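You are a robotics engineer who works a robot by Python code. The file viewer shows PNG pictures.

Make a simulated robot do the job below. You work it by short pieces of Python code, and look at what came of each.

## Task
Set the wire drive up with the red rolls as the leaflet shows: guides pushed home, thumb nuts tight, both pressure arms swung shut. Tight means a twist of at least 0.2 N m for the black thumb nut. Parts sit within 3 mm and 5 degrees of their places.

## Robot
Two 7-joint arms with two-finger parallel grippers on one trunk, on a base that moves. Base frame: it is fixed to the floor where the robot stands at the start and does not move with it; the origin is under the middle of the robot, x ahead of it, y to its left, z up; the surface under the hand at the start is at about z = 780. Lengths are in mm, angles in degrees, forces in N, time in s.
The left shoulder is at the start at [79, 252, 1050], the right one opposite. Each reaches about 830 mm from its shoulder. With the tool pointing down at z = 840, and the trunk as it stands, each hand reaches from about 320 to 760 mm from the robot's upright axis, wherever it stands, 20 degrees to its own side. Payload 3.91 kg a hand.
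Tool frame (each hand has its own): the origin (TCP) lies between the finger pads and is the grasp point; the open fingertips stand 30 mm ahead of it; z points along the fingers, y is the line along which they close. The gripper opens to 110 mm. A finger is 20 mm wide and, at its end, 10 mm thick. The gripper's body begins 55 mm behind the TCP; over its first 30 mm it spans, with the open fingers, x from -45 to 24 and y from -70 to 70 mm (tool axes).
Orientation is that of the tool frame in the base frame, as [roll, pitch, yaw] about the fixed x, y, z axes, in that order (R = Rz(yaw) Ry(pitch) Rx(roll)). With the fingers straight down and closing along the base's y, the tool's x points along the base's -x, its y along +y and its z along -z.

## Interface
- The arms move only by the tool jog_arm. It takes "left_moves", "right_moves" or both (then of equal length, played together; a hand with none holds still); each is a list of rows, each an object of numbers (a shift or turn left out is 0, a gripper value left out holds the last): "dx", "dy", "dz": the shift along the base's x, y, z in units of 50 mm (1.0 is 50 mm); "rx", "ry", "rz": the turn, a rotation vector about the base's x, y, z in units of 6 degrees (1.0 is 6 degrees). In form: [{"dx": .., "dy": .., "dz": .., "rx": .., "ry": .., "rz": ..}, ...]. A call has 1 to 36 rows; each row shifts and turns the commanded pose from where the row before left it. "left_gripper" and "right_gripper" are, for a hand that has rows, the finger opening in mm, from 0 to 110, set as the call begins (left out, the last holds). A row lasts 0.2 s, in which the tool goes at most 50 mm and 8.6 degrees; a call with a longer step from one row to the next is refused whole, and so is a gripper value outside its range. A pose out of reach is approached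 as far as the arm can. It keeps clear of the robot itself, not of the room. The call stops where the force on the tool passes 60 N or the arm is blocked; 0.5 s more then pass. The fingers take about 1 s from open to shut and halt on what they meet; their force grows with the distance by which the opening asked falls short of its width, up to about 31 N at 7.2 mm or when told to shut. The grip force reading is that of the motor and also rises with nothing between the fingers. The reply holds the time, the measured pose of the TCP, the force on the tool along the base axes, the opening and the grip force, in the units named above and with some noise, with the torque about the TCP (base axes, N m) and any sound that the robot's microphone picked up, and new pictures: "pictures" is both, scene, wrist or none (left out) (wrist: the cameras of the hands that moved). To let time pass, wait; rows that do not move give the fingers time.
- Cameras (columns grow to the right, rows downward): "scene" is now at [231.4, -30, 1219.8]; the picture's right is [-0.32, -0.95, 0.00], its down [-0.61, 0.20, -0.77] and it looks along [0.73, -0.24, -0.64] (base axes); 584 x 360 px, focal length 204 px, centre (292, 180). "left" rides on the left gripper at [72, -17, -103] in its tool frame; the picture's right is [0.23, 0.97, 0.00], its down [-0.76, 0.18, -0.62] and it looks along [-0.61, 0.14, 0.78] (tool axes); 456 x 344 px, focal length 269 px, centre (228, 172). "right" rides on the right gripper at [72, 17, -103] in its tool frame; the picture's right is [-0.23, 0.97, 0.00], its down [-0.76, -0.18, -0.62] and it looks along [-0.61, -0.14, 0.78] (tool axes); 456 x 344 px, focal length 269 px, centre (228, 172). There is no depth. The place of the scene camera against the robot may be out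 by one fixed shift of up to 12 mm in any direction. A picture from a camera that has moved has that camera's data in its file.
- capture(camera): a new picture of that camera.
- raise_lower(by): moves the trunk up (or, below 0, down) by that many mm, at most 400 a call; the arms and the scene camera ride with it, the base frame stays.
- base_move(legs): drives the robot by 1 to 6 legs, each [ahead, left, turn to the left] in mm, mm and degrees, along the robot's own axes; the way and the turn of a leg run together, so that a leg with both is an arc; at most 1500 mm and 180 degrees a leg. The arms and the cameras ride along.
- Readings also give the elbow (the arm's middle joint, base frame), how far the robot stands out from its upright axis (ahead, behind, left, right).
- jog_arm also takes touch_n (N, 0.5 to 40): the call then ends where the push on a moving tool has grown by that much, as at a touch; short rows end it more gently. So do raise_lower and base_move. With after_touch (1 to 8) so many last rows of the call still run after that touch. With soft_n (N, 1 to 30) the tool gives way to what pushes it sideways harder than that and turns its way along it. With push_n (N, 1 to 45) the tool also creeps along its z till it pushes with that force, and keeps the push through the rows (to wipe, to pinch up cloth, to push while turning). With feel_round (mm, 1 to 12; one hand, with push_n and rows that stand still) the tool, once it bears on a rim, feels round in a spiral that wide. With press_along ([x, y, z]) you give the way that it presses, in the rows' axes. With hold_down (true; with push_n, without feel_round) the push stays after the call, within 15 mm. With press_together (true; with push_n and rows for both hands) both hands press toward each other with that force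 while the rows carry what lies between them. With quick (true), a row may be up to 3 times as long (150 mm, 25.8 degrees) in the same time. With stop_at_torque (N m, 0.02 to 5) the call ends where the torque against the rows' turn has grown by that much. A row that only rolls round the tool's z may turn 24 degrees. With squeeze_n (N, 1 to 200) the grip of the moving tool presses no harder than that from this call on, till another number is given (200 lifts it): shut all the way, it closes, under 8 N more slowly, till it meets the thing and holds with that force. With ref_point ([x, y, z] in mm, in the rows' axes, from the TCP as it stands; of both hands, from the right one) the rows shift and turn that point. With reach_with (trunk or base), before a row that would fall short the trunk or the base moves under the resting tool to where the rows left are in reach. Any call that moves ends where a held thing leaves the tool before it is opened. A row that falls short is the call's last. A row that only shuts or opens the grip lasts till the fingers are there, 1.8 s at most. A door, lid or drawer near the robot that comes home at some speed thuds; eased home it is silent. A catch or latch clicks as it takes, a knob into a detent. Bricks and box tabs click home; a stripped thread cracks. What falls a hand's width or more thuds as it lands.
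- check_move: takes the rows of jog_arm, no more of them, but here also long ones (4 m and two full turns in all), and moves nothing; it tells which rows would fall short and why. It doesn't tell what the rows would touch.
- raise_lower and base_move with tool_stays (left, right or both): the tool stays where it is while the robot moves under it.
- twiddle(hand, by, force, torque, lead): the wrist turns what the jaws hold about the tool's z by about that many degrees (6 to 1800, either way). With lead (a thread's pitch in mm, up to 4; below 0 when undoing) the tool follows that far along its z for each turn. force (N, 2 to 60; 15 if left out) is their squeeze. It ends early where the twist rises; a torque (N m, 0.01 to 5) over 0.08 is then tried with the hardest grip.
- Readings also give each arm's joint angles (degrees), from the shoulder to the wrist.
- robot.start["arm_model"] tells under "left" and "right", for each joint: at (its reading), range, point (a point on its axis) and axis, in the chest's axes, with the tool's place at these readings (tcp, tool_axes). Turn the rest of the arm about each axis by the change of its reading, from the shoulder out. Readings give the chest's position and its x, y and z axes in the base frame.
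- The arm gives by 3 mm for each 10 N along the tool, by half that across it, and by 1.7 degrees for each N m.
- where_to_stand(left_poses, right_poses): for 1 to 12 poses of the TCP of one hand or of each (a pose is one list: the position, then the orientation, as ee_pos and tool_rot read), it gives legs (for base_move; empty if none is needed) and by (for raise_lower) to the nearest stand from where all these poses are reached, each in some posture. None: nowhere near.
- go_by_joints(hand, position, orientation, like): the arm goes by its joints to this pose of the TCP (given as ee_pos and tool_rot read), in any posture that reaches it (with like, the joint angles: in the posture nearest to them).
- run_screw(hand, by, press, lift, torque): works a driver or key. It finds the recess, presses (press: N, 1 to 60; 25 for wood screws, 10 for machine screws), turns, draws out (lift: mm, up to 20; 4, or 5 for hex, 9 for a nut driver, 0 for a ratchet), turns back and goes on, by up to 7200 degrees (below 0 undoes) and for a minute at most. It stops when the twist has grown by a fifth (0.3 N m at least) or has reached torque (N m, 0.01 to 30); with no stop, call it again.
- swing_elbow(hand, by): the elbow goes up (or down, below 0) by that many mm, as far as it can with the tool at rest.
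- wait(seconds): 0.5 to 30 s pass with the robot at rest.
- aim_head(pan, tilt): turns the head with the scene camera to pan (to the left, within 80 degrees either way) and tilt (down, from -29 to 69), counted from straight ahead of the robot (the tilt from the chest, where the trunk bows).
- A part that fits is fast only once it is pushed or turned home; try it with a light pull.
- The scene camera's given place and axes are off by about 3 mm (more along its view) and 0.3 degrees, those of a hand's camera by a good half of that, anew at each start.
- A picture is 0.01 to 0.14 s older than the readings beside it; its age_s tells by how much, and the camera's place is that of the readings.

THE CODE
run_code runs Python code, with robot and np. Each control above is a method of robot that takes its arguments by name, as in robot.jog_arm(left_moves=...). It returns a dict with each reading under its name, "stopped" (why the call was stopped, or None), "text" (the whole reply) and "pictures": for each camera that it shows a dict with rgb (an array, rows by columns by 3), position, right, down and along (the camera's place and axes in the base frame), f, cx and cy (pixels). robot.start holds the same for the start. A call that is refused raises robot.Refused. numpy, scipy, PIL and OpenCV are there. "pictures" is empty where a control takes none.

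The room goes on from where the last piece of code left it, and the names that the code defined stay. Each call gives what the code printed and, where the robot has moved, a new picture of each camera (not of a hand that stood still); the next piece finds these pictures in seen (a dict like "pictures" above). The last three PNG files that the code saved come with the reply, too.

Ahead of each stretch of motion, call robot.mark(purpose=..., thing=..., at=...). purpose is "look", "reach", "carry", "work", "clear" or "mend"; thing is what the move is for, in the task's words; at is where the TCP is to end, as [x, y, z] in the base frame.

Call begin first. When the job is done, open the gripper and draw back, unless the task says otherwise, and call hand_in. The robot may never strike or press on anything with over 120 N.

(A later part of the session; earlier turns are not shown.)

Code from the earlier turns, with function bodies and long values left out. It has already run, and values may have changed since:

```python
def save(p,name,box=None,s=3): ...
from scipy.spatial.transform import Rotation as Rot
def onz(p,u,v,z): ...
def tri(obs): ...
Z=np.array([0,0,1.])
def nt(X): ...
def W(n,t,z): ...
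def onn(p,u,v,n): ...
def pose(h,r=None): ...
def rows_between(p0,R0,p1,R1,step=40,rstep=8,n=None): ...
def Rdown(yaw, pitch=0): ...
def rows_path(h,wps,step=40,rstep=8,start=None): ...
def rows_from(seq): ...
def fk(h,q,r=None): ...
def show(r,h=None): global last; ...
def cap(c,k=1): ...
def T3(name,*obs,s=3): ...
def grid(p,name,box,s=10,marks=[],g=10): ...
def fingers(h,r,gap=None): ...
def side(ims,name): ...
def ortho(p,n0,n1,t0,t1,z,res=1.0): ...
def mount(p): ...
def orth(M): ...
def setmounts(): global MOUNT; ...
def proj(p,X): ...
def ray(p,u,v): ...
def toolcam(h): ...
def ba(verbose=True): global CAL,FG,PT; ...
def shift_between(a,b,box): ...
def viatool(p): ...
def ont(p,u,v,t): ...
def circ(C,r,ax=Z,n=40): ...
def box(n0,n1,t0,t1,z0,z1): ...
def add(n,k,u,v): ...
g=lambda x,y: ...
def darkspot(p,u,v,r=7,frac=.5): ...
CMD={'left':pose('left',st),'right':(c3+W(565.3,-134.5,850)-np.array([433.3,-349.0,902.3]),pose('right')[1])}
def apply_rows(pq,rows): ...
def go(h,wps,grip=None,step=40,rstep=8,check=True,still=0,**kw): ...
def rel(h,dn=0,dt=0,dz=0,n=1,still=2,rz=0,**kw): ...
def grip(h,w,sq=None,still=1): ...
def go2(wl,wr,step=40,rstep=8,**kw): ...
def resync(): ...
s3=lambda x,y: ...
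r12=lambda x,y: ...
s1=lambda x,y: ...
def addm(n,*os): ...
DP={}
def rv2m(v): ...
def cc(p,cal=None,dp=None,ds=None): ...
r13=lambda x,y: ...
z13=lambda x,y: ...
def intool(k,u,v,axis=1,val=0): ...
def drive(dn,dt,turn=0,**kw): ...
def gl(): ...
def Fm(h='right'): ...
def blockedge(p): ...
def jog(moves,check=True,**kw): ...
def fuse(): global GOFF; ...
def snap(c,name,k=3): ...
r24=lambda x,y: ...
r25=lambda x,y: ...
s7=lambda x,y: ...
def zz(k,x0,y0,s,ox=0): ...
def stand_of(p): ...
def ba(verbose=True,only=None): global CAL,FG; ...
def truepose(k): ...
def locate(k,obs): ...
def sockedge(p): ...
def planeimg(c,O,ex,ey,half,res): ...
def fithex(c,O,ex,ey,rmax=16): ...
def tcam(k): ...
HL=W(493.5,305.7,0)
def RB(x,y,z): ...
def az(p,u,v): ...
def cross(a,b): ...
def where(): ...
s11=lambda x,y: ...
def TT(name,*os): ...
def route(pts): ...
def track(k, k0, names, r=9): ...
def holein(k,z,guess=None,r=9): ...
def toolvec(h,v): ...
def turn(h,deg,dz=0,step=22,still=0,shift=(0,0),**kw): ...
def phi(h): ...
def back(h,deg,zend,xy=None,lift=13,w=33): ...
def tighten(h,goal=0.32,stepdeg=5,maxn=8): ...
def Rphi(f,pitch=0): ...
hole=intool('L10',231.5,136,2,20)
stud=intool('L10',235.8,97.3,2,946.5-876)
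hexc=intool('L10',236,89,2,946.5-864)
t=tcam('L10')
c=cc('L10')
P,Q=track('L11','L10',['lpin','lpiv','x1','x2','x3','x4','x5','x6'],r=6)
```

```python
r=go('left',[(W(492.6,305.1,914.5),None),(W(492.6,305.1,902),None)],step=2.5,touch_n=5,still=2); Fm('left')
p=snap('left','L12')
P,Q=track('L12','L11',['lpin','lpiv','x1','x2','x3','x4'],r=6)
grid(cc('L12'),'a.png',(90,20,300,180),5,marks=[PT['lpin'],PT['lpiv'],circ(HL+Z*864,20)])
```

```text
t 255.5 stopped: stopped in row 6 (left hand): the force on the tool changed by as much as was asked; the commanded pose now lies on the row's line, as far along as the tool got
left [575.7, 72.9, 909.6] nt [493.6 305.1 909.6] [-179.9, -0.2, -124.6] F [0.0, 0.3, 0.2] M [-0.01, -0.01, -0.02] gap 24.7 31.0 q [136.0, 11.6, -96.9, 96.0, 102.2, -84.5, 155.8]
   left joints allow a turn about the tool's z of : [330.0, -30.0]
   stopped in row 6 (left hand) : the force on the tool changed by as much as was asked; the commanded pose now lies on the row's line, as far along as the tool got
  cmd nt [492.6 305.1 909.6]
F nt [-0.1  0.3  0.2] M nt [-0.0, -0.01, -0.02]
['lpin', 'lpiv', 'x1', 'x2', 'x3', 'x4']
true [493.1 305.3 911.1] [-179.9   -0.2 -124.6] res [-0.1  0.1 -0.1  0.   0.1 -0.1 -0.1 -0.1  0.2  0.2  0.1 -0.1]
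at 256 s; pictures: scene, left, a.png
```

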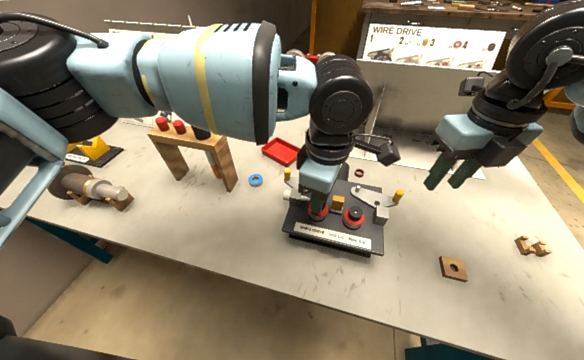

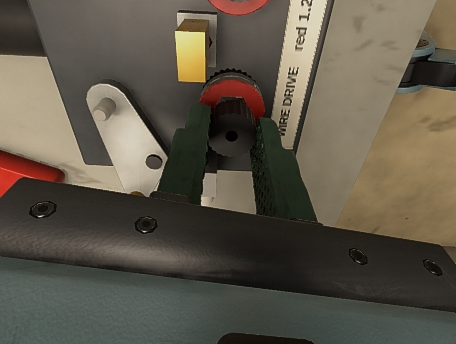

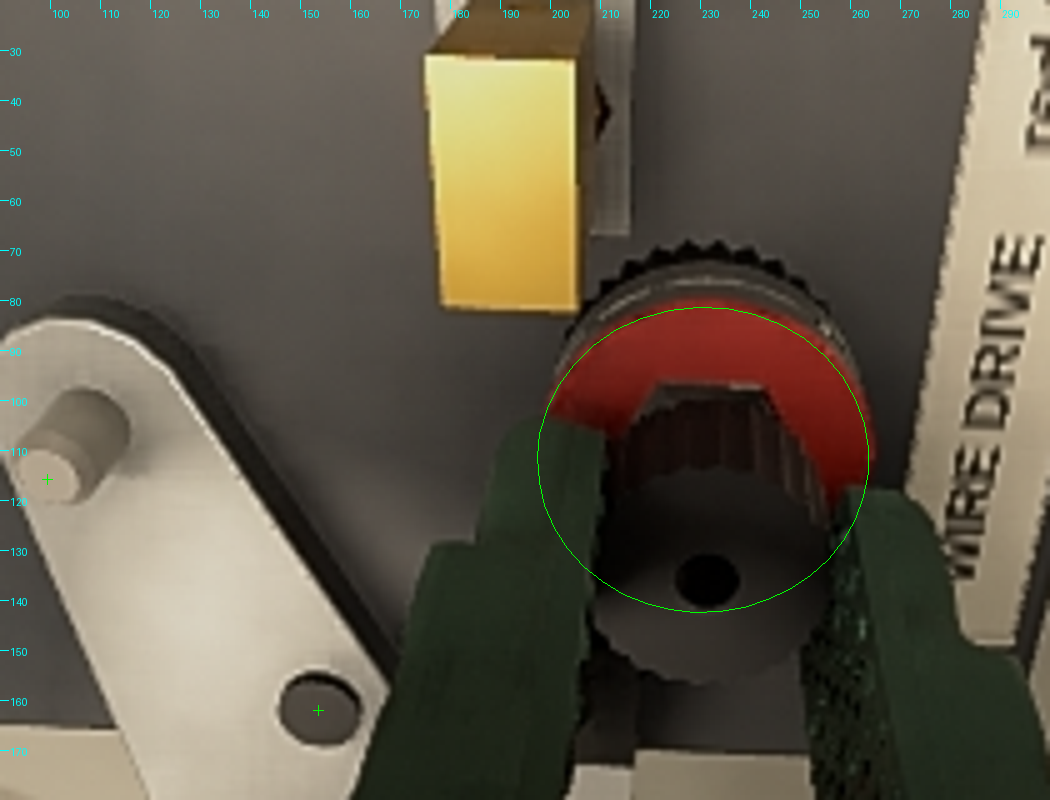

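```python
r=go('left',[(W(492.7,305.2,901),None)],step=1.5,touch_n=6,still=2); Fm('left')
p=snap('left','L13')
P,Q=track('L13','L11',['lpin','lpiv','x1','x2','x3','x4'],r=6)
grid(cc('L13'),'a.png',(90,20,300,180),5,marks=[PT['lpin'],PT['lpiv'],circ(HL+Z*864,20)])
```

```text
t 257.5 stopped: stopped in row 7 (left hand): the force on the tool changed by as much as was asked; the commanded pose now lies on the row's line, as far along as the tool got
left [576.3, 73.7, 903.1] nt [493.8 306.1 903.1] [-179.7, 0.3, -124.7] F [-0.2, -0.1, 1.0] M [0.04, -0.02, 0.02] gap 24.7 30.9 q [135.4, 11.6, -97.4, 96.3, 101.3, -84.1, 156.3]
   left joints allow a turn about the tool's z of : [330.0, -30.0]
   stopped in row 7 (left hand) : the force on the tool changed by as much as was asked; the commanded pose now lies on the row's line, as far along as the tool got
  cmd nt [492.7 305.2 903.1]
F nt [-0.1 -0.2  1. ] M nt [0.04, -0.0, 0.02]
['lpin', 'lpiv', 'x1', 'x2', 'x3', 'x4']
true [493.4 305.6 903.8] [-179.7    0.3 -124.6] res [-0.2  0.5  0.5 -0.1  0.  -0.1 -0.5 -0.1  0.5  0.1 -0.1 -0.3]
at 258 s; pictures: scene, left, a.png
```

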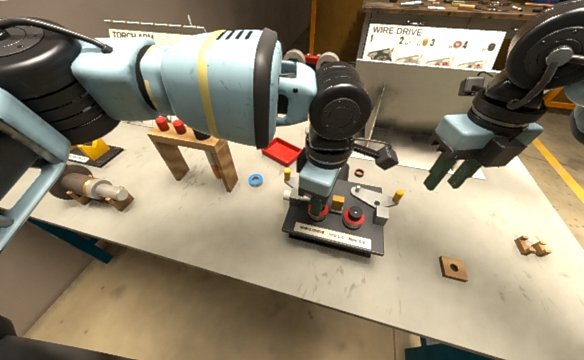

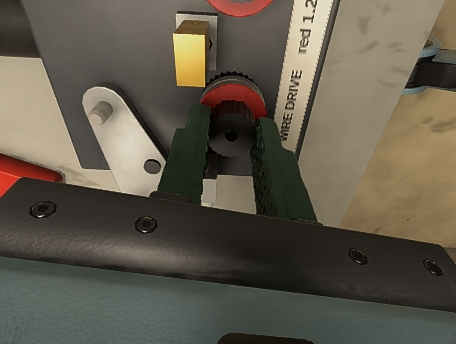

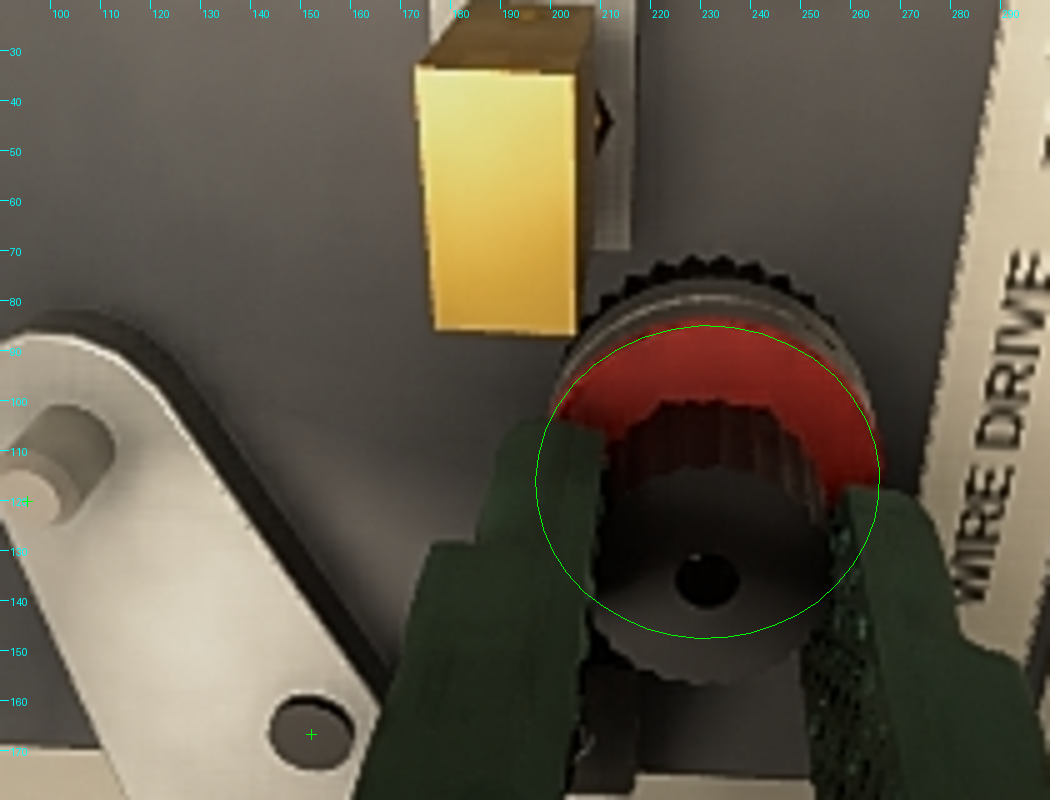

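```python
robot.mark(purpose='work',thing='black thumb nut (left)',at=list(W(493.4,305.6,899)))
rows=[dict(dz=-1.3/50,rz=-1)]+[dict(rz=-319/18/6,dz=-0.9/18/50)]*18+[dict(dx=0)]*2
r=jog({'left':rows},False,stop_at_torque=0.2); Fm('left'); print(phi('left'))
p=snap('left','L14'); grid(p,'a.png',(140,40,320,200),5)
```

```text
t 261.9 stopped: None
left [576.3, 72.8, 901.9] nt [494.2 305.2 901.9] [-179.6, 0.4, -89.7] F [1.0, -0.1, 5.4] M [0.03, 0.02, 0.01] gap 24.7 31.3 q [125.7, 11.7, -86.4, 96.0, 92.9, -94.3, -167.7]
   left_mean force : [1.04, 0.53, 4.9]
   right_mean force : [0.2, 0.04, -0.1]
   left joints allow a turn about the tool's z of : [0.0, -340.0]
  cmd nt [492.7 305.2 900.9]
F nt [0.7 0.9 4.9] M nt [0.02, 0.03, 0.01]
-155.2
at 262 s; pictures: scene, left, a.png
```

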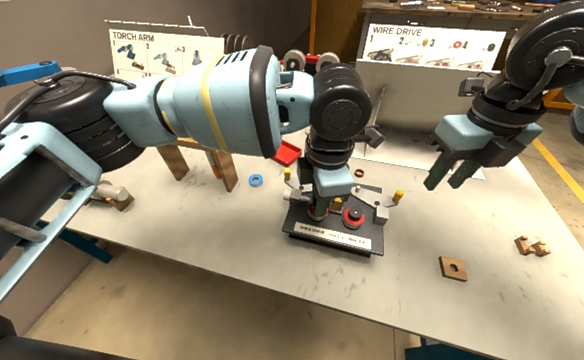

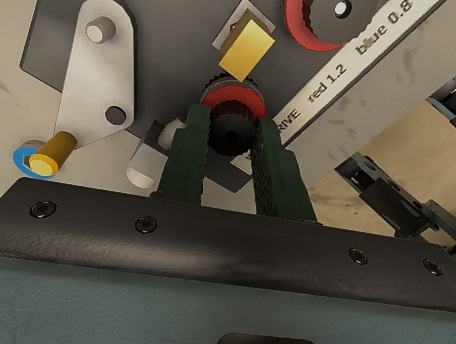

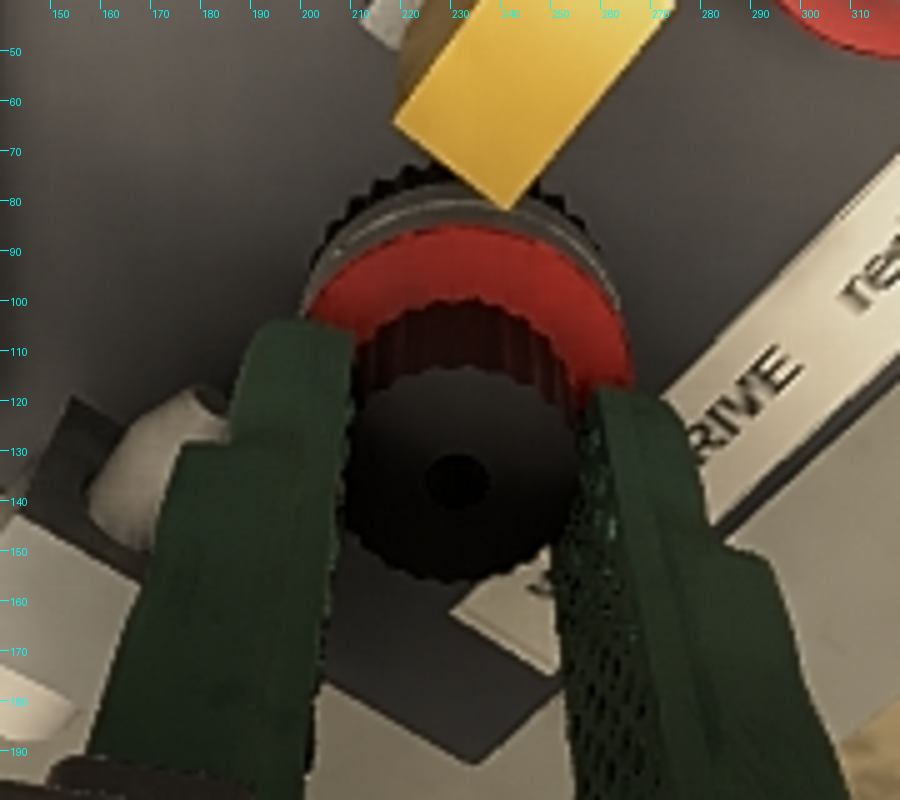

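```python
for i in range(2):
    r=back('left',330,900.5,xy=(493.0,305.4),w=34)
    if r['stopped']: break
    grip('left',0,sq=16); Fm('left')
    r=turn('left',-330,dz=-0.95,step=18,still=2,stop_at_torque=0.15); Fm('left'); print(phi('left'))
    if r['stopped'] or np.linalg.norm(pose('left')[0]-CMD['left'][0])>3: break
p=snap('left','L15'); grid(p,'a.png',(140,40,320,200),5)
```

```text
t 266.6 stopped: None
left [575.4, 75.0, 899.8] nt [492.5 306.9 899.8] [-179.5, 0.3, -119.2] F [-0.1, 1.0, -0.6] M [0.0, 0.0, 0.03] gap 33.5 0.0 q [136.8, 11.4, -99.6, 96.5, 102.3, -82.1, 161.5]
   left joints allow a turn about the tool's z of : [330.0, -10.0]
  cmd nt [493.  305.4 900.5]
t 267.6 stopped: None
left [575.3, 75.0, 900.2] nt [492.4 306.8 900.2] [-179.4, 0.3, -119.7] F [0.9, -0.6, -0.1] M [0.01, 0.0, 0.02] gap 24.7 14.5 q [136.8, 11.4, -99.6, 96.6, 102.3, -82.1, 161.0]
   left_mean force : [0.01, 0.22, 0.09]
   right_mean force : [-0.1, 0.27, 0.15]
   left joints allow a turn about the tool's z of : [330.0, -10.0]
  cmd nt [493.  305.4 900.5]
F nt [-0.1  0.2  0.1] M nt [0.01, 0.0, 0.02]
t 271.9 stopped: None
left [575.6, 73.9, 900.5] nt [493.1 305.9 900.5] [-179.8, 0.5, -89.8] F [-1.5, 0.9, 3.0] M [0.0, 0.05, 0.01] gap 24.5 13.9 q [125.9, 11.8, -87.0, 96.1, 93.2, -93.8, -167.8]
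   left_mean force : [-1.55, 0.79, 2.56]
   right_mean force : [-0.18, -0.35, -0.29]
   left joints allow a turn about the tool's z of : [0.0, -340.0]
  cmd nt [493.  305.4 899.6]
F nt [-1.7  0.1  2.6] M nt [-0.02, 0.05, 0.01]
-155.3
t 276.1 stopped: None
left [575.5, 72.1, 898.9] nt [493.8 304.3 898.9] [-179.9, 0.3, -119.3] F [0.1, -0.3, -0.9] M [0.07, 0.02, 0.03] gap 33.6 0.2 q [139.2, 10.7, -102.4, 96.2, 104.9, -79.7, 160.5]
   left joints allow a turn about the tool's z of : [330.0, -10.0]
  cmd nt [493.  305.4 900.5]
t 277.1 stopped: None
left [575.4, 72.2, 898.9] nt [493.7 304.3 898.9] [-179.9, 0.3, -119.3] F [-0.8, 0.7, -0.6] M [0.0, -0.01, -0.01] gap 23.8 13.5 q [139.2, 10.7, -102.4, 96.2, 104.8, -79.7, 160.5]
   left_mean force : [-0.02, -0.01, 0.15]
   right_mean force : [-0.1, 0.08, -0.11]
   left joints allow a turn about the tool's z of : [330.0, -10.0]
  cmd nt [493.  305.4 900.5]
F nt [-0.  -0.   0.1] M nt [0.0, -0.01, -0.01]
t 281.4 stopped: None
left [576.0, 74.0, 898.0] nt [493.5 306.2 898. ] [-179.7, 0.4, -89.7] F [0.5, -0.2, 3.5] M [0.03, 0.01, 0.02] gap 23.7 14.4 q [126.9, 11.7, -88.5, 96.0, 94.0, -92.3, -167.7]
   left_mean force : [-0.35, 0.31, 3.24]
   right_mean force : [-0.18, 0.26, -0.04]
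   left joints allow a turn about the tool's z of : [0.0, -340.0]
  cmd nt [493.  305.4 899.6]
F nt [-0.4  0.1  3.2] M nt [0.02, 0.02, 0.02]
-155.2
at 281 s; pictures: scene, left, a.png
```

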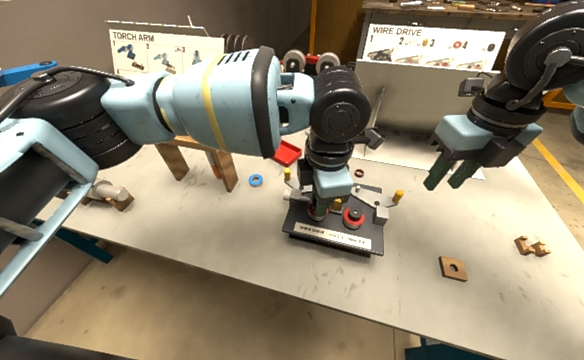

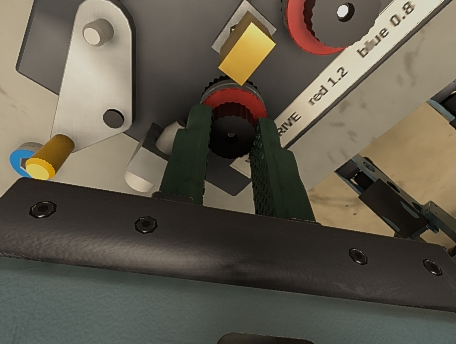

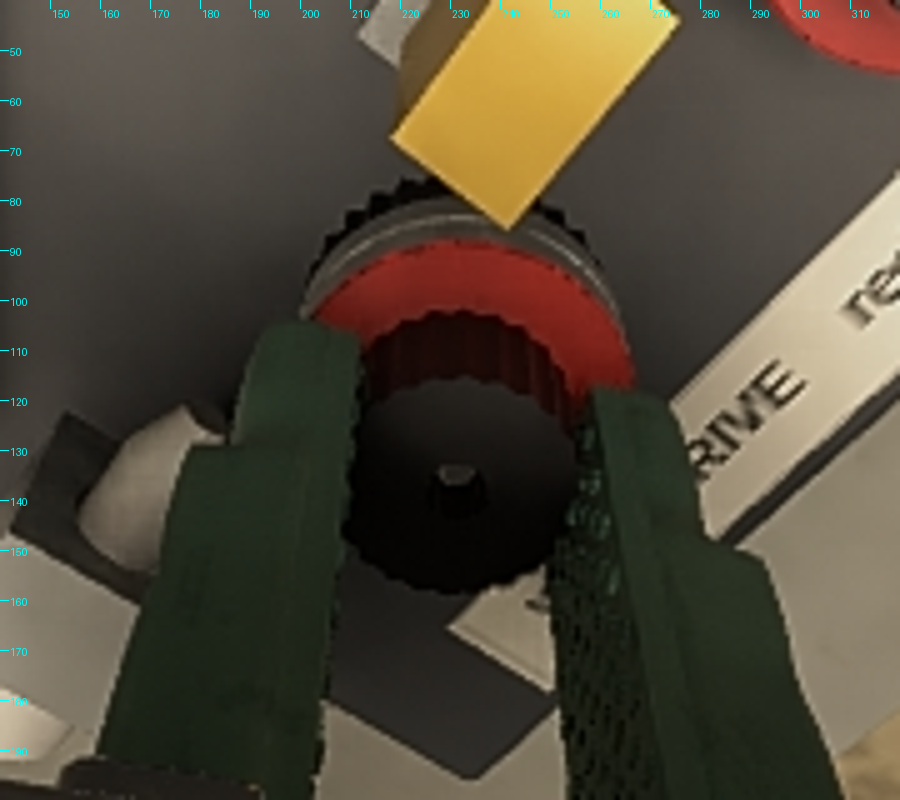

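```python
r=back('left',330,900.5,w=34)
grip('left',0,sq=16); Fm('left')
r=turn('left',-330,dz=-0.9,step=15,still=2,stop_at_torque=0.15); Fm('left'); print(phi('left'))
if not r['stopped']:
    r=back('left',330,900.5,w=34)
    grip('left',0,sq=200); Fm('left')
    r=turn('left',-200,dz=-0.5,step=6,still=0,stop_at_torque=0.15); Fm('left'); print(phi('left'))
p=snap('left','L16'); grid(p,'a.png',(140,40,320,200),5)
```

```text
t 285.6 stopped: None
left [575.6, 72.9, 897.6] nt [493.5 305.  897.6] [-179.8, 0.1, -119.5] F [0.3, 0.1, 0.3] M [-0.03, -0.01, -0.02] gap 33.5 0.0 q [142.1, 10.0, -106.2, 96.3, 107.6, -76.0, 159.5]
   left joints allow a turn about the tool's z of : [330.0, -30.0]
  cmd nt [493.  305.4 900.5]
t 286.4 stopped: None
left [575.9, 73.2, 897.6] nt [493.7 305.4 897.6] [-179.7, 0.1, -119.5] F [-0.3, -0.8, 0.2] M [-0.01, 0.0, 0.01] gap 25.0 13.9 q [142.0, 10.1, -106.2, 96.4, 107.5, -76.0, 159.5]
   left_mean force : [1.06, -0.28, -0.16]
   right_mean force : [-0.19, 0.05, -0.04]
   left joints allow a turn about the tool's z of : [330.0, -30.0]
  cmd nt [493.  305.4 900.5]
F nt [ 1.1  0.2 -0.2] M nt [-0.01, -0.0, 0.01]
t 291.3 stopped: None
left [574.6, 74.2, 897.1] nt [492.1 305.8 897.1] [-179.5, 0.5, -89.7] F [-0.1, 2.9, -0.1] M [0.02, 0.0, -0.02] gap 24.8 13.9 q [127.3, 11.7, -89.2, 96.2, 94.2, -91.9, -167.7]
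   left_mean force : [-0.6, 2.04, 0.21]
   right_mean force : [-0.21, 0.56, 0.0]
   left joints allow a turn about the tool's z of : [0.0, -360.0]
  cmd nt [493.  305.4 899.6]
F nt [-1.4  1.6  0.2] M nt [0.02, 0.01, -0.02]
-155.2
t 295.6 stopped: None
left [575.9, 73.2, 897.7] nt [493.7 305.4 897.7] [-179.8, 0.1, -119.5] F [0.1, 0.1, 0.2] M [-0.01, 0.02, -0.03] gap 34.0 0.1 q [144.2, 9.5, -108.8, 96.4, 109.8, -73.8, 158.6]
   left joints allow a turn about the tool's z of : [330.0, -30.0]
  cmd nt [493.  305.4 900.5]
t 296.2 stopped: None
left [575.8, 73.1, 897.9] nt [493.6 305.3 897.9] [-179.9, 0.2, -119.5] F [-0.3, -0.4, -1.0] M [-0.03, 0.03, 0.03] gap 24.5 30.7 q [144.2, 9.5, -108.7, 96.3, 109.9, -73.9, 158.6]
   left_mean force : [-0.45, 0.09, -0.11]
   right_mean force : [0.09, 0.0, 0.29]
   left joints allow a turn about the tool's z of : [330.0, -30.0]
  cmd nt [493.  305.4 900.5]
F nt [-0.4 -0.1 -0.1] M nt [-0.04, 0.01, 0.03]
t 301.7 stopped: stopped in row 23 (left hand): the torque grew by the amount asked; the commanded pose is now the measured one
left [576.2, 73.7, 898.6] nt [493.8 306.  898.6] [-179.5, 0.5, 110.7] F [0.9, 1.0, 0.2] M [0.0, -0.04, -0.15] gap 24.6 31.1 q [136.3, 11.6, -99.1, 96.3, 102.4, -81.7, 31.0]
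   left joints allow a turn about the tool's z of : [200.0, -160.0]
   stopped in row 23 (left hand) : the torque grew by the amount asked; the commanded pose is now the measured one
  cmd nt [493.  305.4 900.2]
F nt [0.4 1.3 0.2] M nt [0.02, -0.04, -0.15]
45.19999999999999
at 302 s; pictures: scene, left, a.png
```

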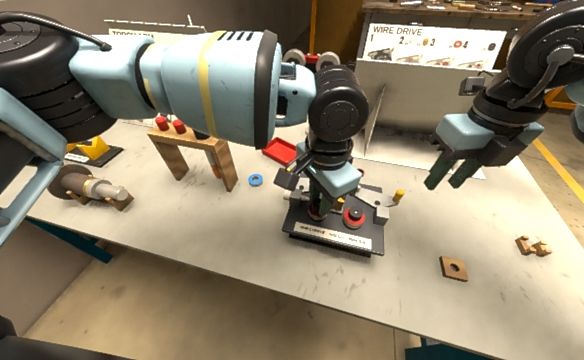

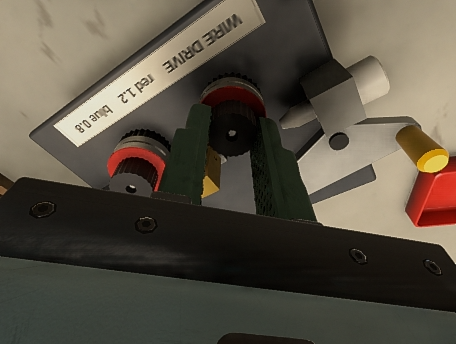

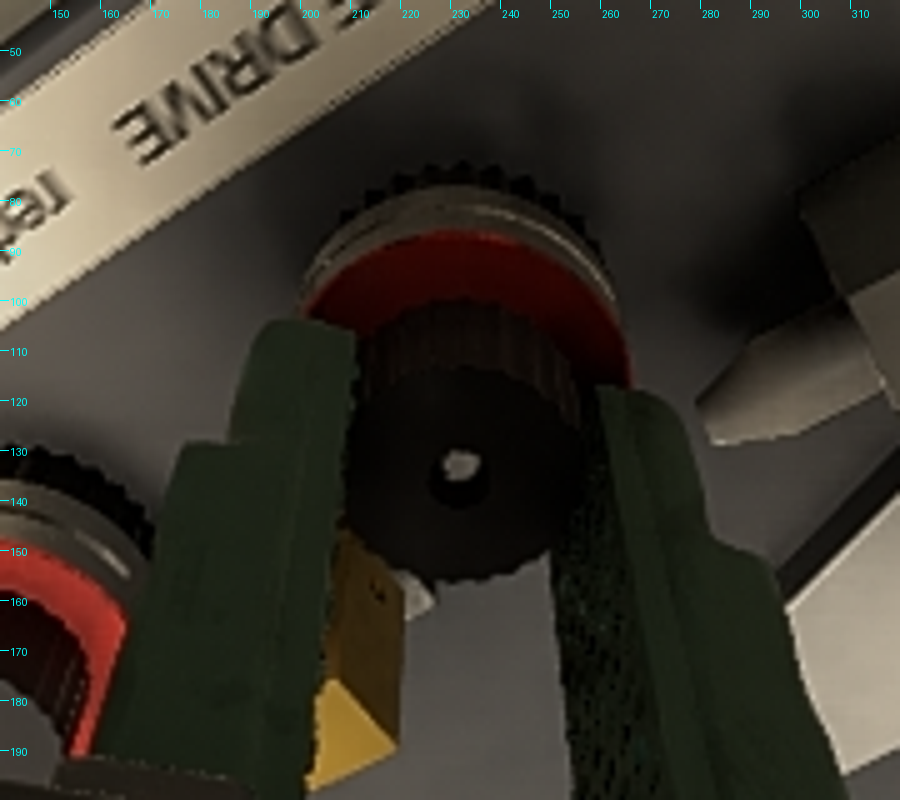

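```python
r=turn('left',-9,step=2.5); print(r['left_ft_torque'])
if r['left_ft_torque'][2]<0.36: tighten('left',goal=0.36,stepdeg=4,maxn=4)
```

```text
t 302.9 stopped: None
left [576.1, 73.7, 898.6] nt [493.7 306.  898.6] [-179.6, 0.6, 102.4] F [-2.0, -2.2, 0.1] M [0.01, -0.08, 0.31] gap 24.6 31.3 q [135.5, 11.8, -98.3, 96.3, 101.8, -82.4, 22.9]
   left joints allow a turn about the tool's z of : [190.0, -170.0]
  cmd nt [493.  305.4 900.2]
[0.01, -0.08, 0.31]
t 304.0 stopped: None
left [576.0, 73.6, 898.6] nt [493.6 305.8 898.6] [-179.7, 0.6, 98.4] F [-0.4, 0.1, -2.5] M [-0.01, -0.09, 0.36] gap 24.6 31.4 q [135.2, 11.8, -97.9, 96.3, 101.5, -82.8, 19.0]
   left joints allow a turn about the tool's z of : [190.0, -170.0]
  cmd nt [493.  305.4 900.2]
Mz 0.36 phi 32.900000000000006
at 304 s; pictures: scene, left
```

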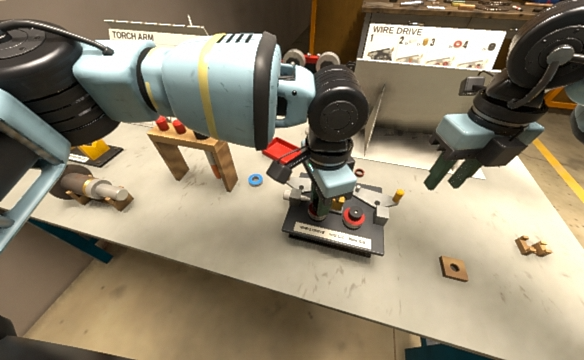

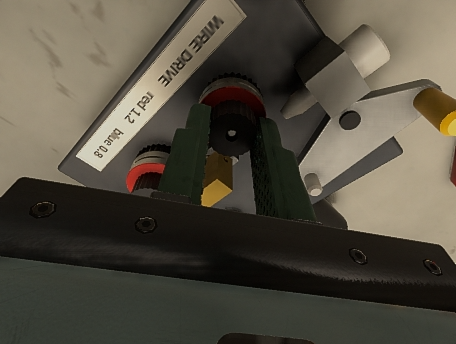

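```python
CMD['left']=(W(493.5,305.6,898.8),CMD['left'][1])
robot.mark(purpose='reach',thing='pressure arms (yellow knobs)',at=list(W(566.8,392.5,892)))
Ql=CMD['left'][1]
a=[dict(dx=0)]*2+rows_path('left',[(W(493.6,305.8,925),Ql),(W(510,325,936),Ql),(W(566.8,392.5,928),Rphi(40))],30,8,CMD['left'])
b=rows_between(*CMD['right'],W(567,147,928),Rphi(-75),n=len(a))
r=jog({'left':a,'right':b},True,left_gripper=34)
snap('left','L17'); snap('right','R67')
grid(cc('L17'),'a.png',(100,0,360,200),4,marks=[PT['lknob'],PT['lpiv'],PT['lpin']])
grid(cc('R67'),'b.png',(100,0,360,200),4,marks=[PT['rknob'],PT['rpiv'],PT['rpin']])
```

```text
t 306.3 stopped: None
left [678.0, 120.7, 927.5] nt [566.9 391.  927.5] [-179.4, 0.7, 105.8] F [-0.9, -0.1, 0.4] M [-0.03, 0.01, 0.02] gap 33.6 0.0 q [136.7, 18.9, -98.4, 84.6, 103.8, -86.8, 7.6]
right [575.4, -102.9, 927.9] nt [566.3 145.  927.9] [-180.0, 0.4, -8.7] F [0.1, 0.0, -0.6] M [-0.01, 0.0, -0.03] gap 36.1 0.0 q [125.6, 38.2, -82.5, 100.6, -85.8, 98.8, 54.0]
   left joints allow a turn about the tool's z of : [180.0, -170.0]
   right joints allow a turn about the tool's z of : [120.0, -220.0]
  cmd nt [566.8 392.5 928. ]
  cmd nt [567. 147. 928.]
at 306 s; pictures: scene, right, left, a.png, b.png
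```

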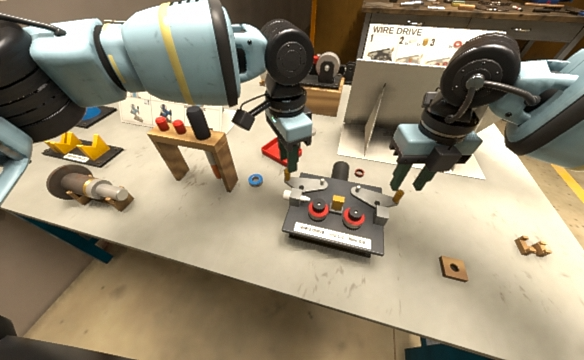

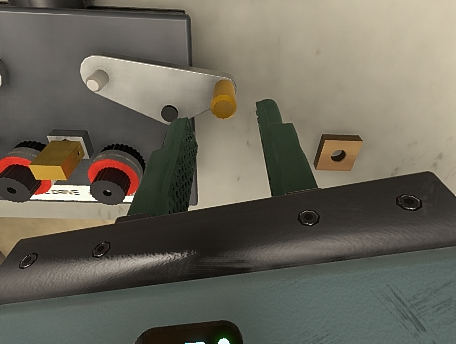

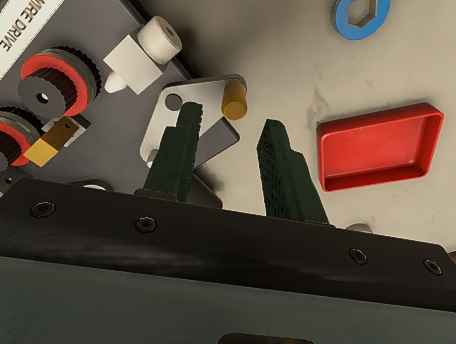

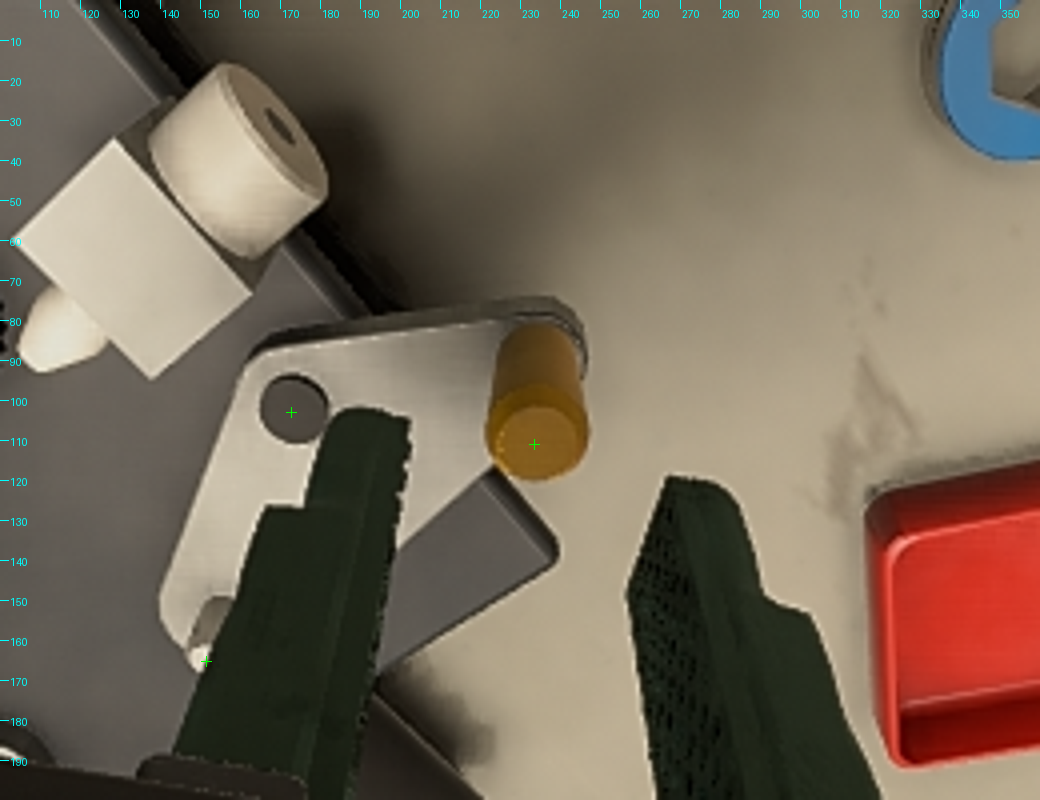

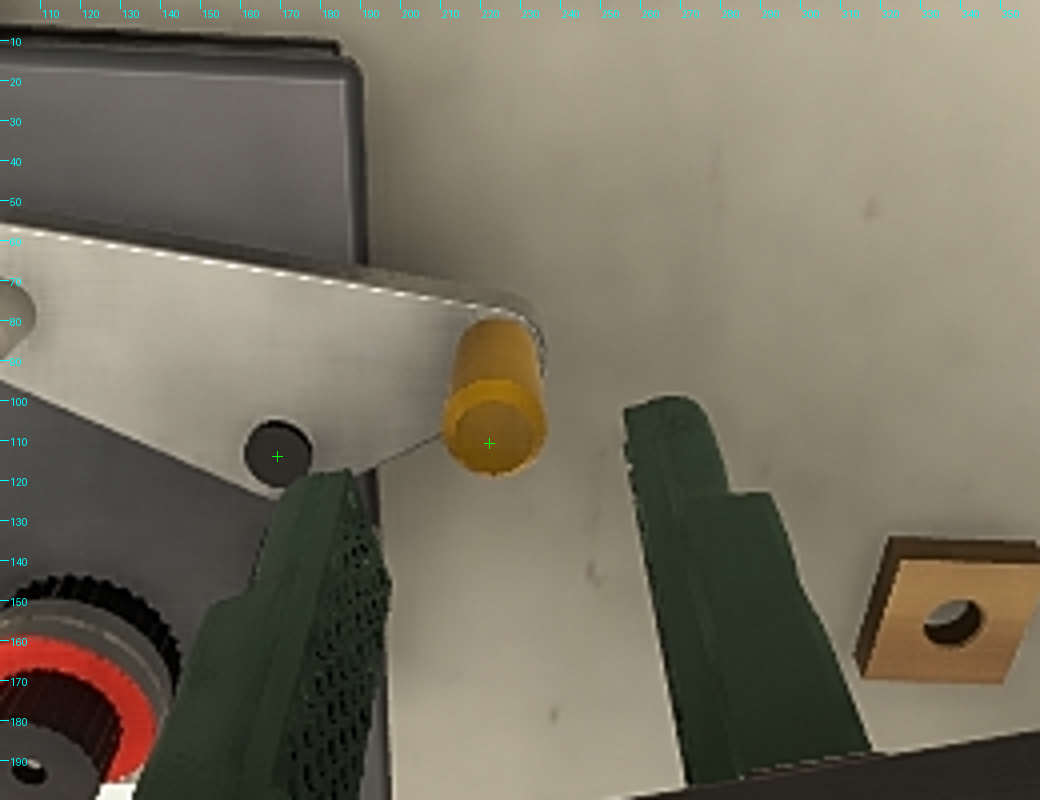

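```python
r=go2([(W(567.3,393.5,890),None)],[(W(567.6,147.8,890),None)],step=14)
r=jog({'left':[dict(dx=0)],'right':[dict(dx=0)]},False,left_gripper=0,right_gripper=0,squeeze_n=200); Fm('left'); Fm('right')
def arcrows(h,piv,deg,step):
    n=int(np.ceil(abs(deg)/step)); P=CMD[h][0].copy(); rows=[]; c=np.array([piv[0],piv[1],P[2]])
    R_=Rot.from_euler('z',deg/n,degrees=True)
    for i in range(n):
        Pn=c+R_.apply(P-c); d=(Pn-P)/50; rows.append(dict(dx=d[0],dy=d[1],rz=deg/n/6)); P=Pn
    return rows
pivL=PT['lpiv']+(CMD['left'][0]-PT['lknob']); pivR=PT['rpiv']+(CMD['right'][0]-PT['rknob'])
robot.mark(purpose='work',thing='left pressure arm',at=list(W(589,367,890)))
r=jog({'left':arcrows('left',pivL,-42,4.2)+[dict(dx=0)]*2},True,touch_n=12); Fm('left'); print(phi('left'))
snap('left','L18'); s=snap('scene','S17'); grid(s,'a.png',(265,150,410,260),7)
```

```text
t 307.4 stopped: None
left [680.4, 124.5, 889.1] nt [567.5 395.4 889.1] [-179.4, 0.7, 105.8] F [-0.9, 0.8, 0.5] M [-0.01, 0.03, -0.04] gap 33.6 0.0 q [133.0, 19.7, -99.7, 85.8, 100.5, -83.8, 8.0]
right [576.2, -103.3, 888.4] nt [567.2 144.9 888.4] [-179.8, 0.3, -8.7] F [-0.5, 0.1, 0.5] M [-0.01, -0.01, -0.02] gap 36.1 0.0 q [122.0, 38.7, -84.0, 101.3, -89.2, 95.6, 53.8]
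   left joints allow a turn about the tool's z of : [180.0, -180.0]
   right joints allow a turn about the tool's z of : [110.0, -220.0]
  cmd nt [567.3 393.5 890. ]
  cmd nt [567.6 147.8 890. ]
t 308.1 stopped: None
left [678.1, 122.8, 888.2] nt [566.1 392.9 888.2] [-179.3, 0.7, 105.6] F [-2.1, -3.4, 0.4] M [0.01, -0.06, -0.01] gap 15.7 30.7 q [133.0, 19.6, -99.7, 85.9, 100.5, -83.8, 8.1]
right [575.7, -100.7, 888.4] nt [565.6 147.1 888.4] [-179.7, 0.3, -8.6] F [1.6, 2.7, -0.5] M [0.04, 0.01, 0.06] gap 15.2 30.8 q [122.0, 38.6, -84.0, 101.3, -89.2, 95.4, 53.8]
   left_mean force : [-1.45, -1.59, 0.48]
   right_mean force : [1.13, 2.03, 0.09]
   left joints allow a turn about the tool's z of : [180.0, -180.0]
   right joints allow a turn about the tool's z of : [110.0, -220.0]
  cmd nt [567.3 393.5 890. ]
  cmd nt [567.6 147.8 890. ]
F nt [-0.7 -2.   0.5] M nt [0.03, -0.05, -0.01]
F nt [0.2 2.3 0.1] M nt [0.03, 0.03, 0.06]
t 310.7 stopped: None
left [689.8, 92.7, 888.5] nt [589.2 370.4 888.5] [-179.4, 0.7, 63.3] F [-2.7, -0.2, 0.0] M [0.04, 0.03, -0.05] gap 15.7 30.1 q [130.5, 13.8, -96.7, 77.1, 99.1, -86.8, -36.5]
   left_mean force : [-3.22, -1.13, -0.24]
   right_mean force : [0.92, 3.94, 0.26]
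   left joints allow a turn about the tool's z of : [130.0, -210.0]
  cmd nt [588.6 370.8 890. ]
F nt [-2.5 -2.4 -0.2] M nt [0.02, 0.04, -0.05]
-2.1999999999999886
at 311 s; pictures: scene, right, left, a.png
```

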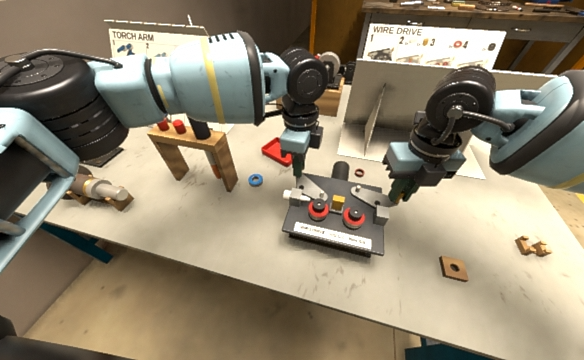

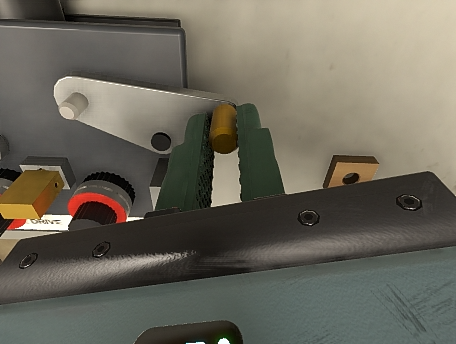

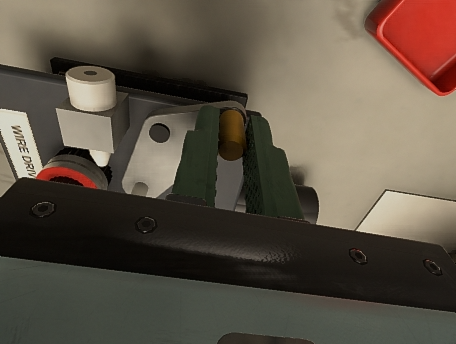

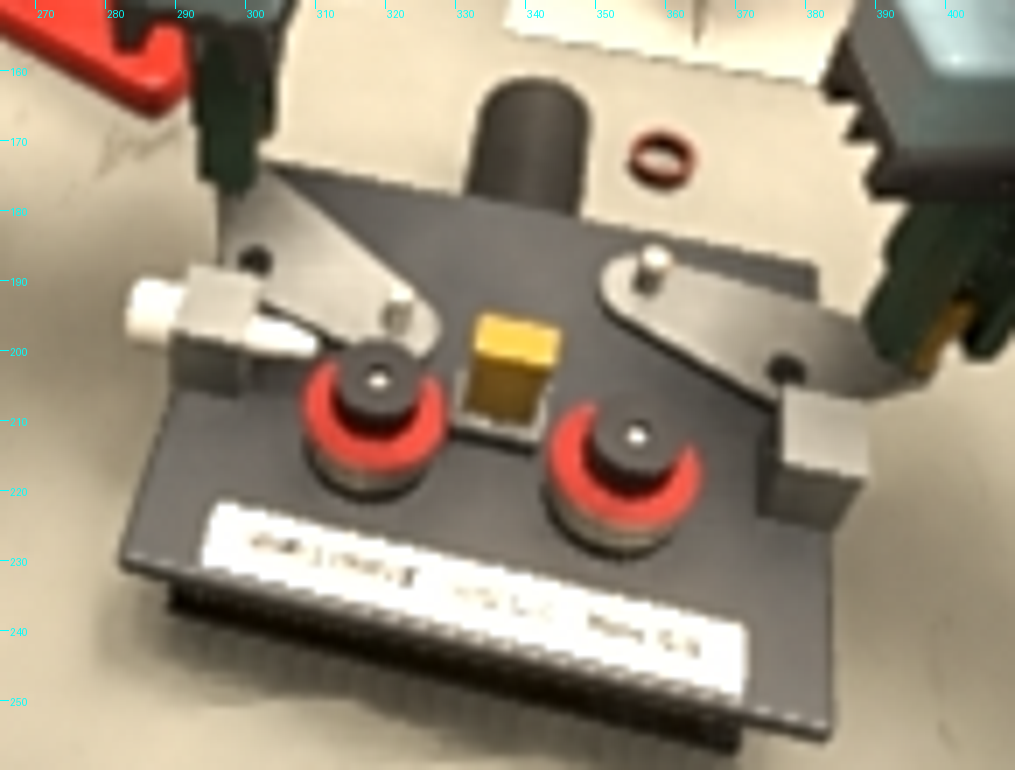

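```python
r=jog({'left':arcrows('left',pivL,-13,1.3)+[dict(dx=0)]*2},True,touch_n=8); Fm('left'); print(phi('left'))
snap('left','L19'); s=snap('scene','S18'); grid(cc('S18'),'a.png',(265,150,410,260),7,marks=[W(534,305.6,865.3),PT['rpin'],PT['lpiv']])
grid(cc('L19'),'b.png',(30,70,280,230),4,marks=[W(534,305.6,852),PT['lpiv']])
```

```text
t 312.3 stopped: stopped in row 6 (left hand): the force on the tool changed by as much as was asked; the commanded pose now lies on the row's line, as far along as the tool got
left [689.1, 91.3, 887.2] nt [589.2 368.8 887.2] [-179.1, 0.4, 59.0] F [-1.5, 3.1, 0.0] M [0.02, 0.05, -0.18] gap 15.7 30.9 q [130.9, 13.2, -97.4, 76.4, 99.8, -86.9, -41.1]
   left joints allow a turn about the tool's z of : [130.0, -230.0]
   stopped in row 6 (left hand) : the force on the tool changed by as much as was asked; the commanded pose now lies on the row's line, as far along as the tool got
  cmd nt [589.7 367.8 890. ]
F nt [-2.7  2.2  0. ] M nt [-0.0, 0.05, -0.18]
-6.5
at 312 s; pictures: scene, left, a.png, b.png
```

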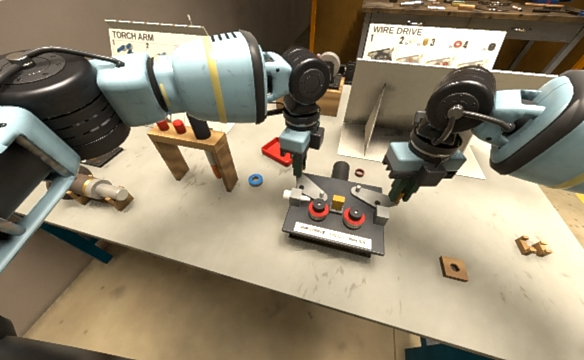

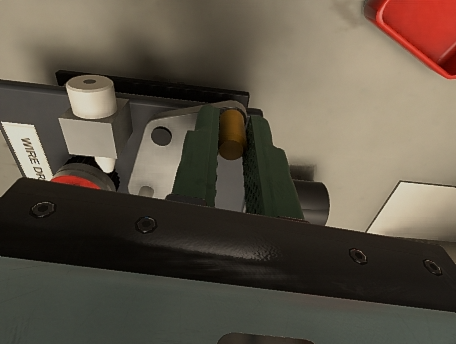

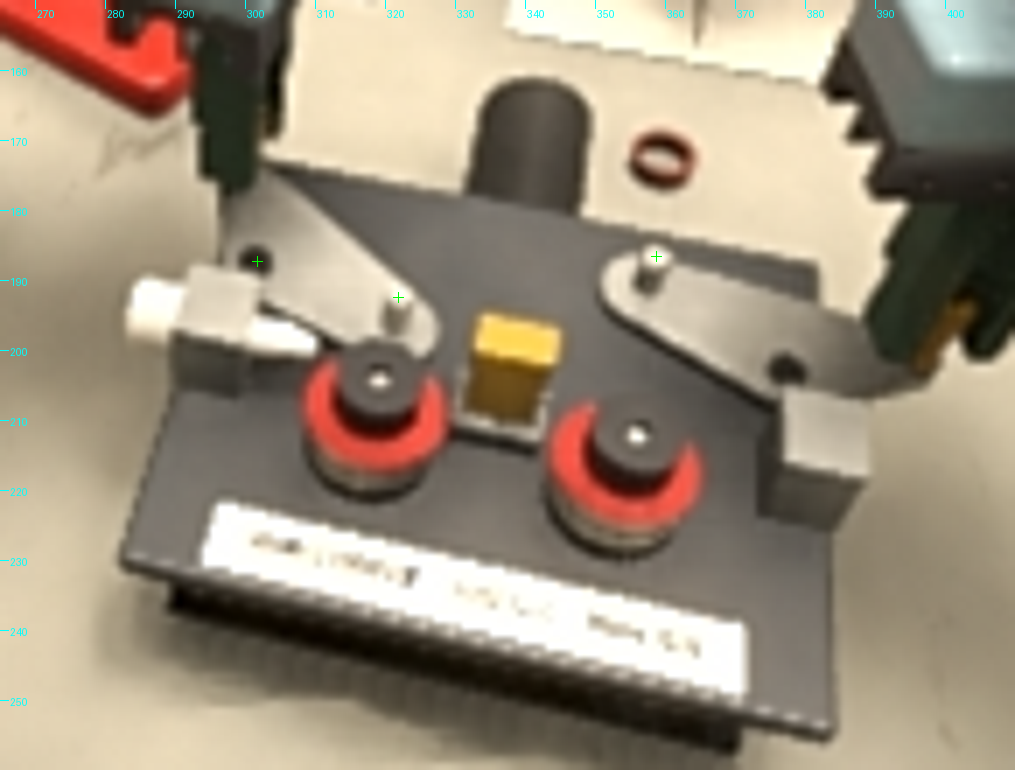

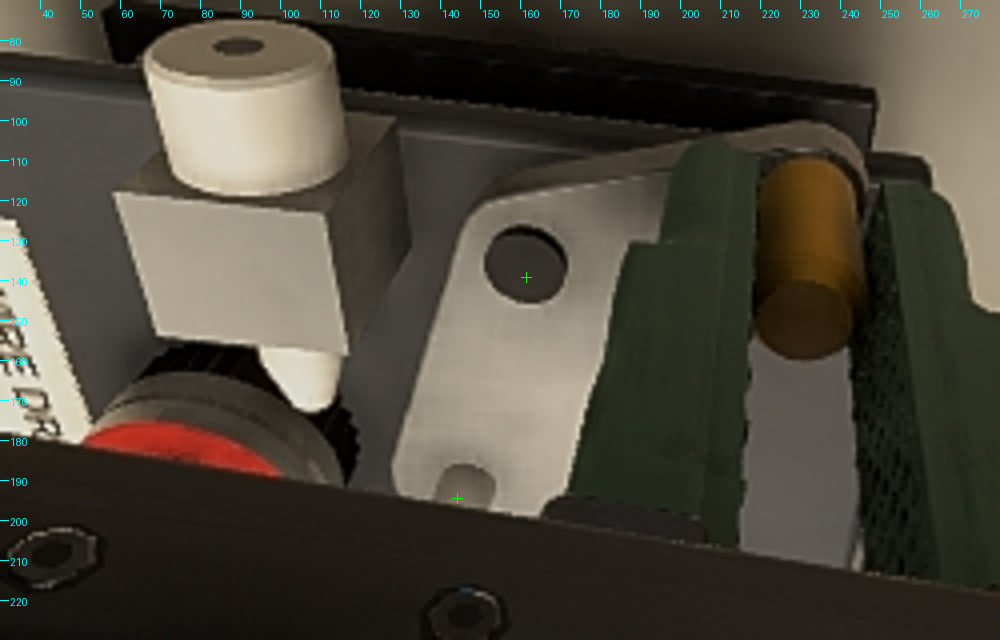

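```python
robot.mark(purpose='work',thing='right pressure arm',at=list(W(589,172,890)))
old=CMD['right']; r1_=arcrows('right',pivR,40,4.4); CMD['right']=apply_rows(old,r1_); r2_=arcrows('right',pivR,14,1.4); CMD['right']=old
r=jog({'right':r1_+r2_+[dict(dx=0)]*2},True,touch_n=12); Fm('right'); print(phi('right'))
snap('right','R68'); s=snap('scene','S19'); grid(cc('S19'),'a.png',(265,150,410,260),7,marks=[W(534,305.6,865.3),W(534,233.3,865.3),PT['lpiv']])
grid(cc('R68'),'b.png',(30,30,280,230),4,marks=[W(534,233.3,865),PT['rpiv']])
```

```text
t 317.1 stopped: stopped in row 21 (right hand): the force on the tool changed by as much as was asked; the commanded pose now lies on the row's line, as far along as the tool got
right [608.0, -88.3, 888.2] nt [589.9 171.8 888.2] [-179.8, 0.8, 44.3] F [-2.3, -2.6, 0.5] M [-0.04, 0.01, 0.18] gap 15.2 31.0 q [121.8, 32.4, -83.5, 93.3, -90.5, 96.9, -0.9]
   right joints allow a turn about the tool's z of : [170.0, -170.0]
   stopped in row 21 (right hand) : the force on the tool changed by as much as was asked; the commanded pose now lies on the row's line, as far along as the tool got
  cmd nt [591.  177.7 890. ]
F nt [-1.  -3.3  0.5] M nt [-0.04, -0.01, 0.18]
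-21.200000000000017
at 317 s; pictures: scene, right, a.png, b.png
```

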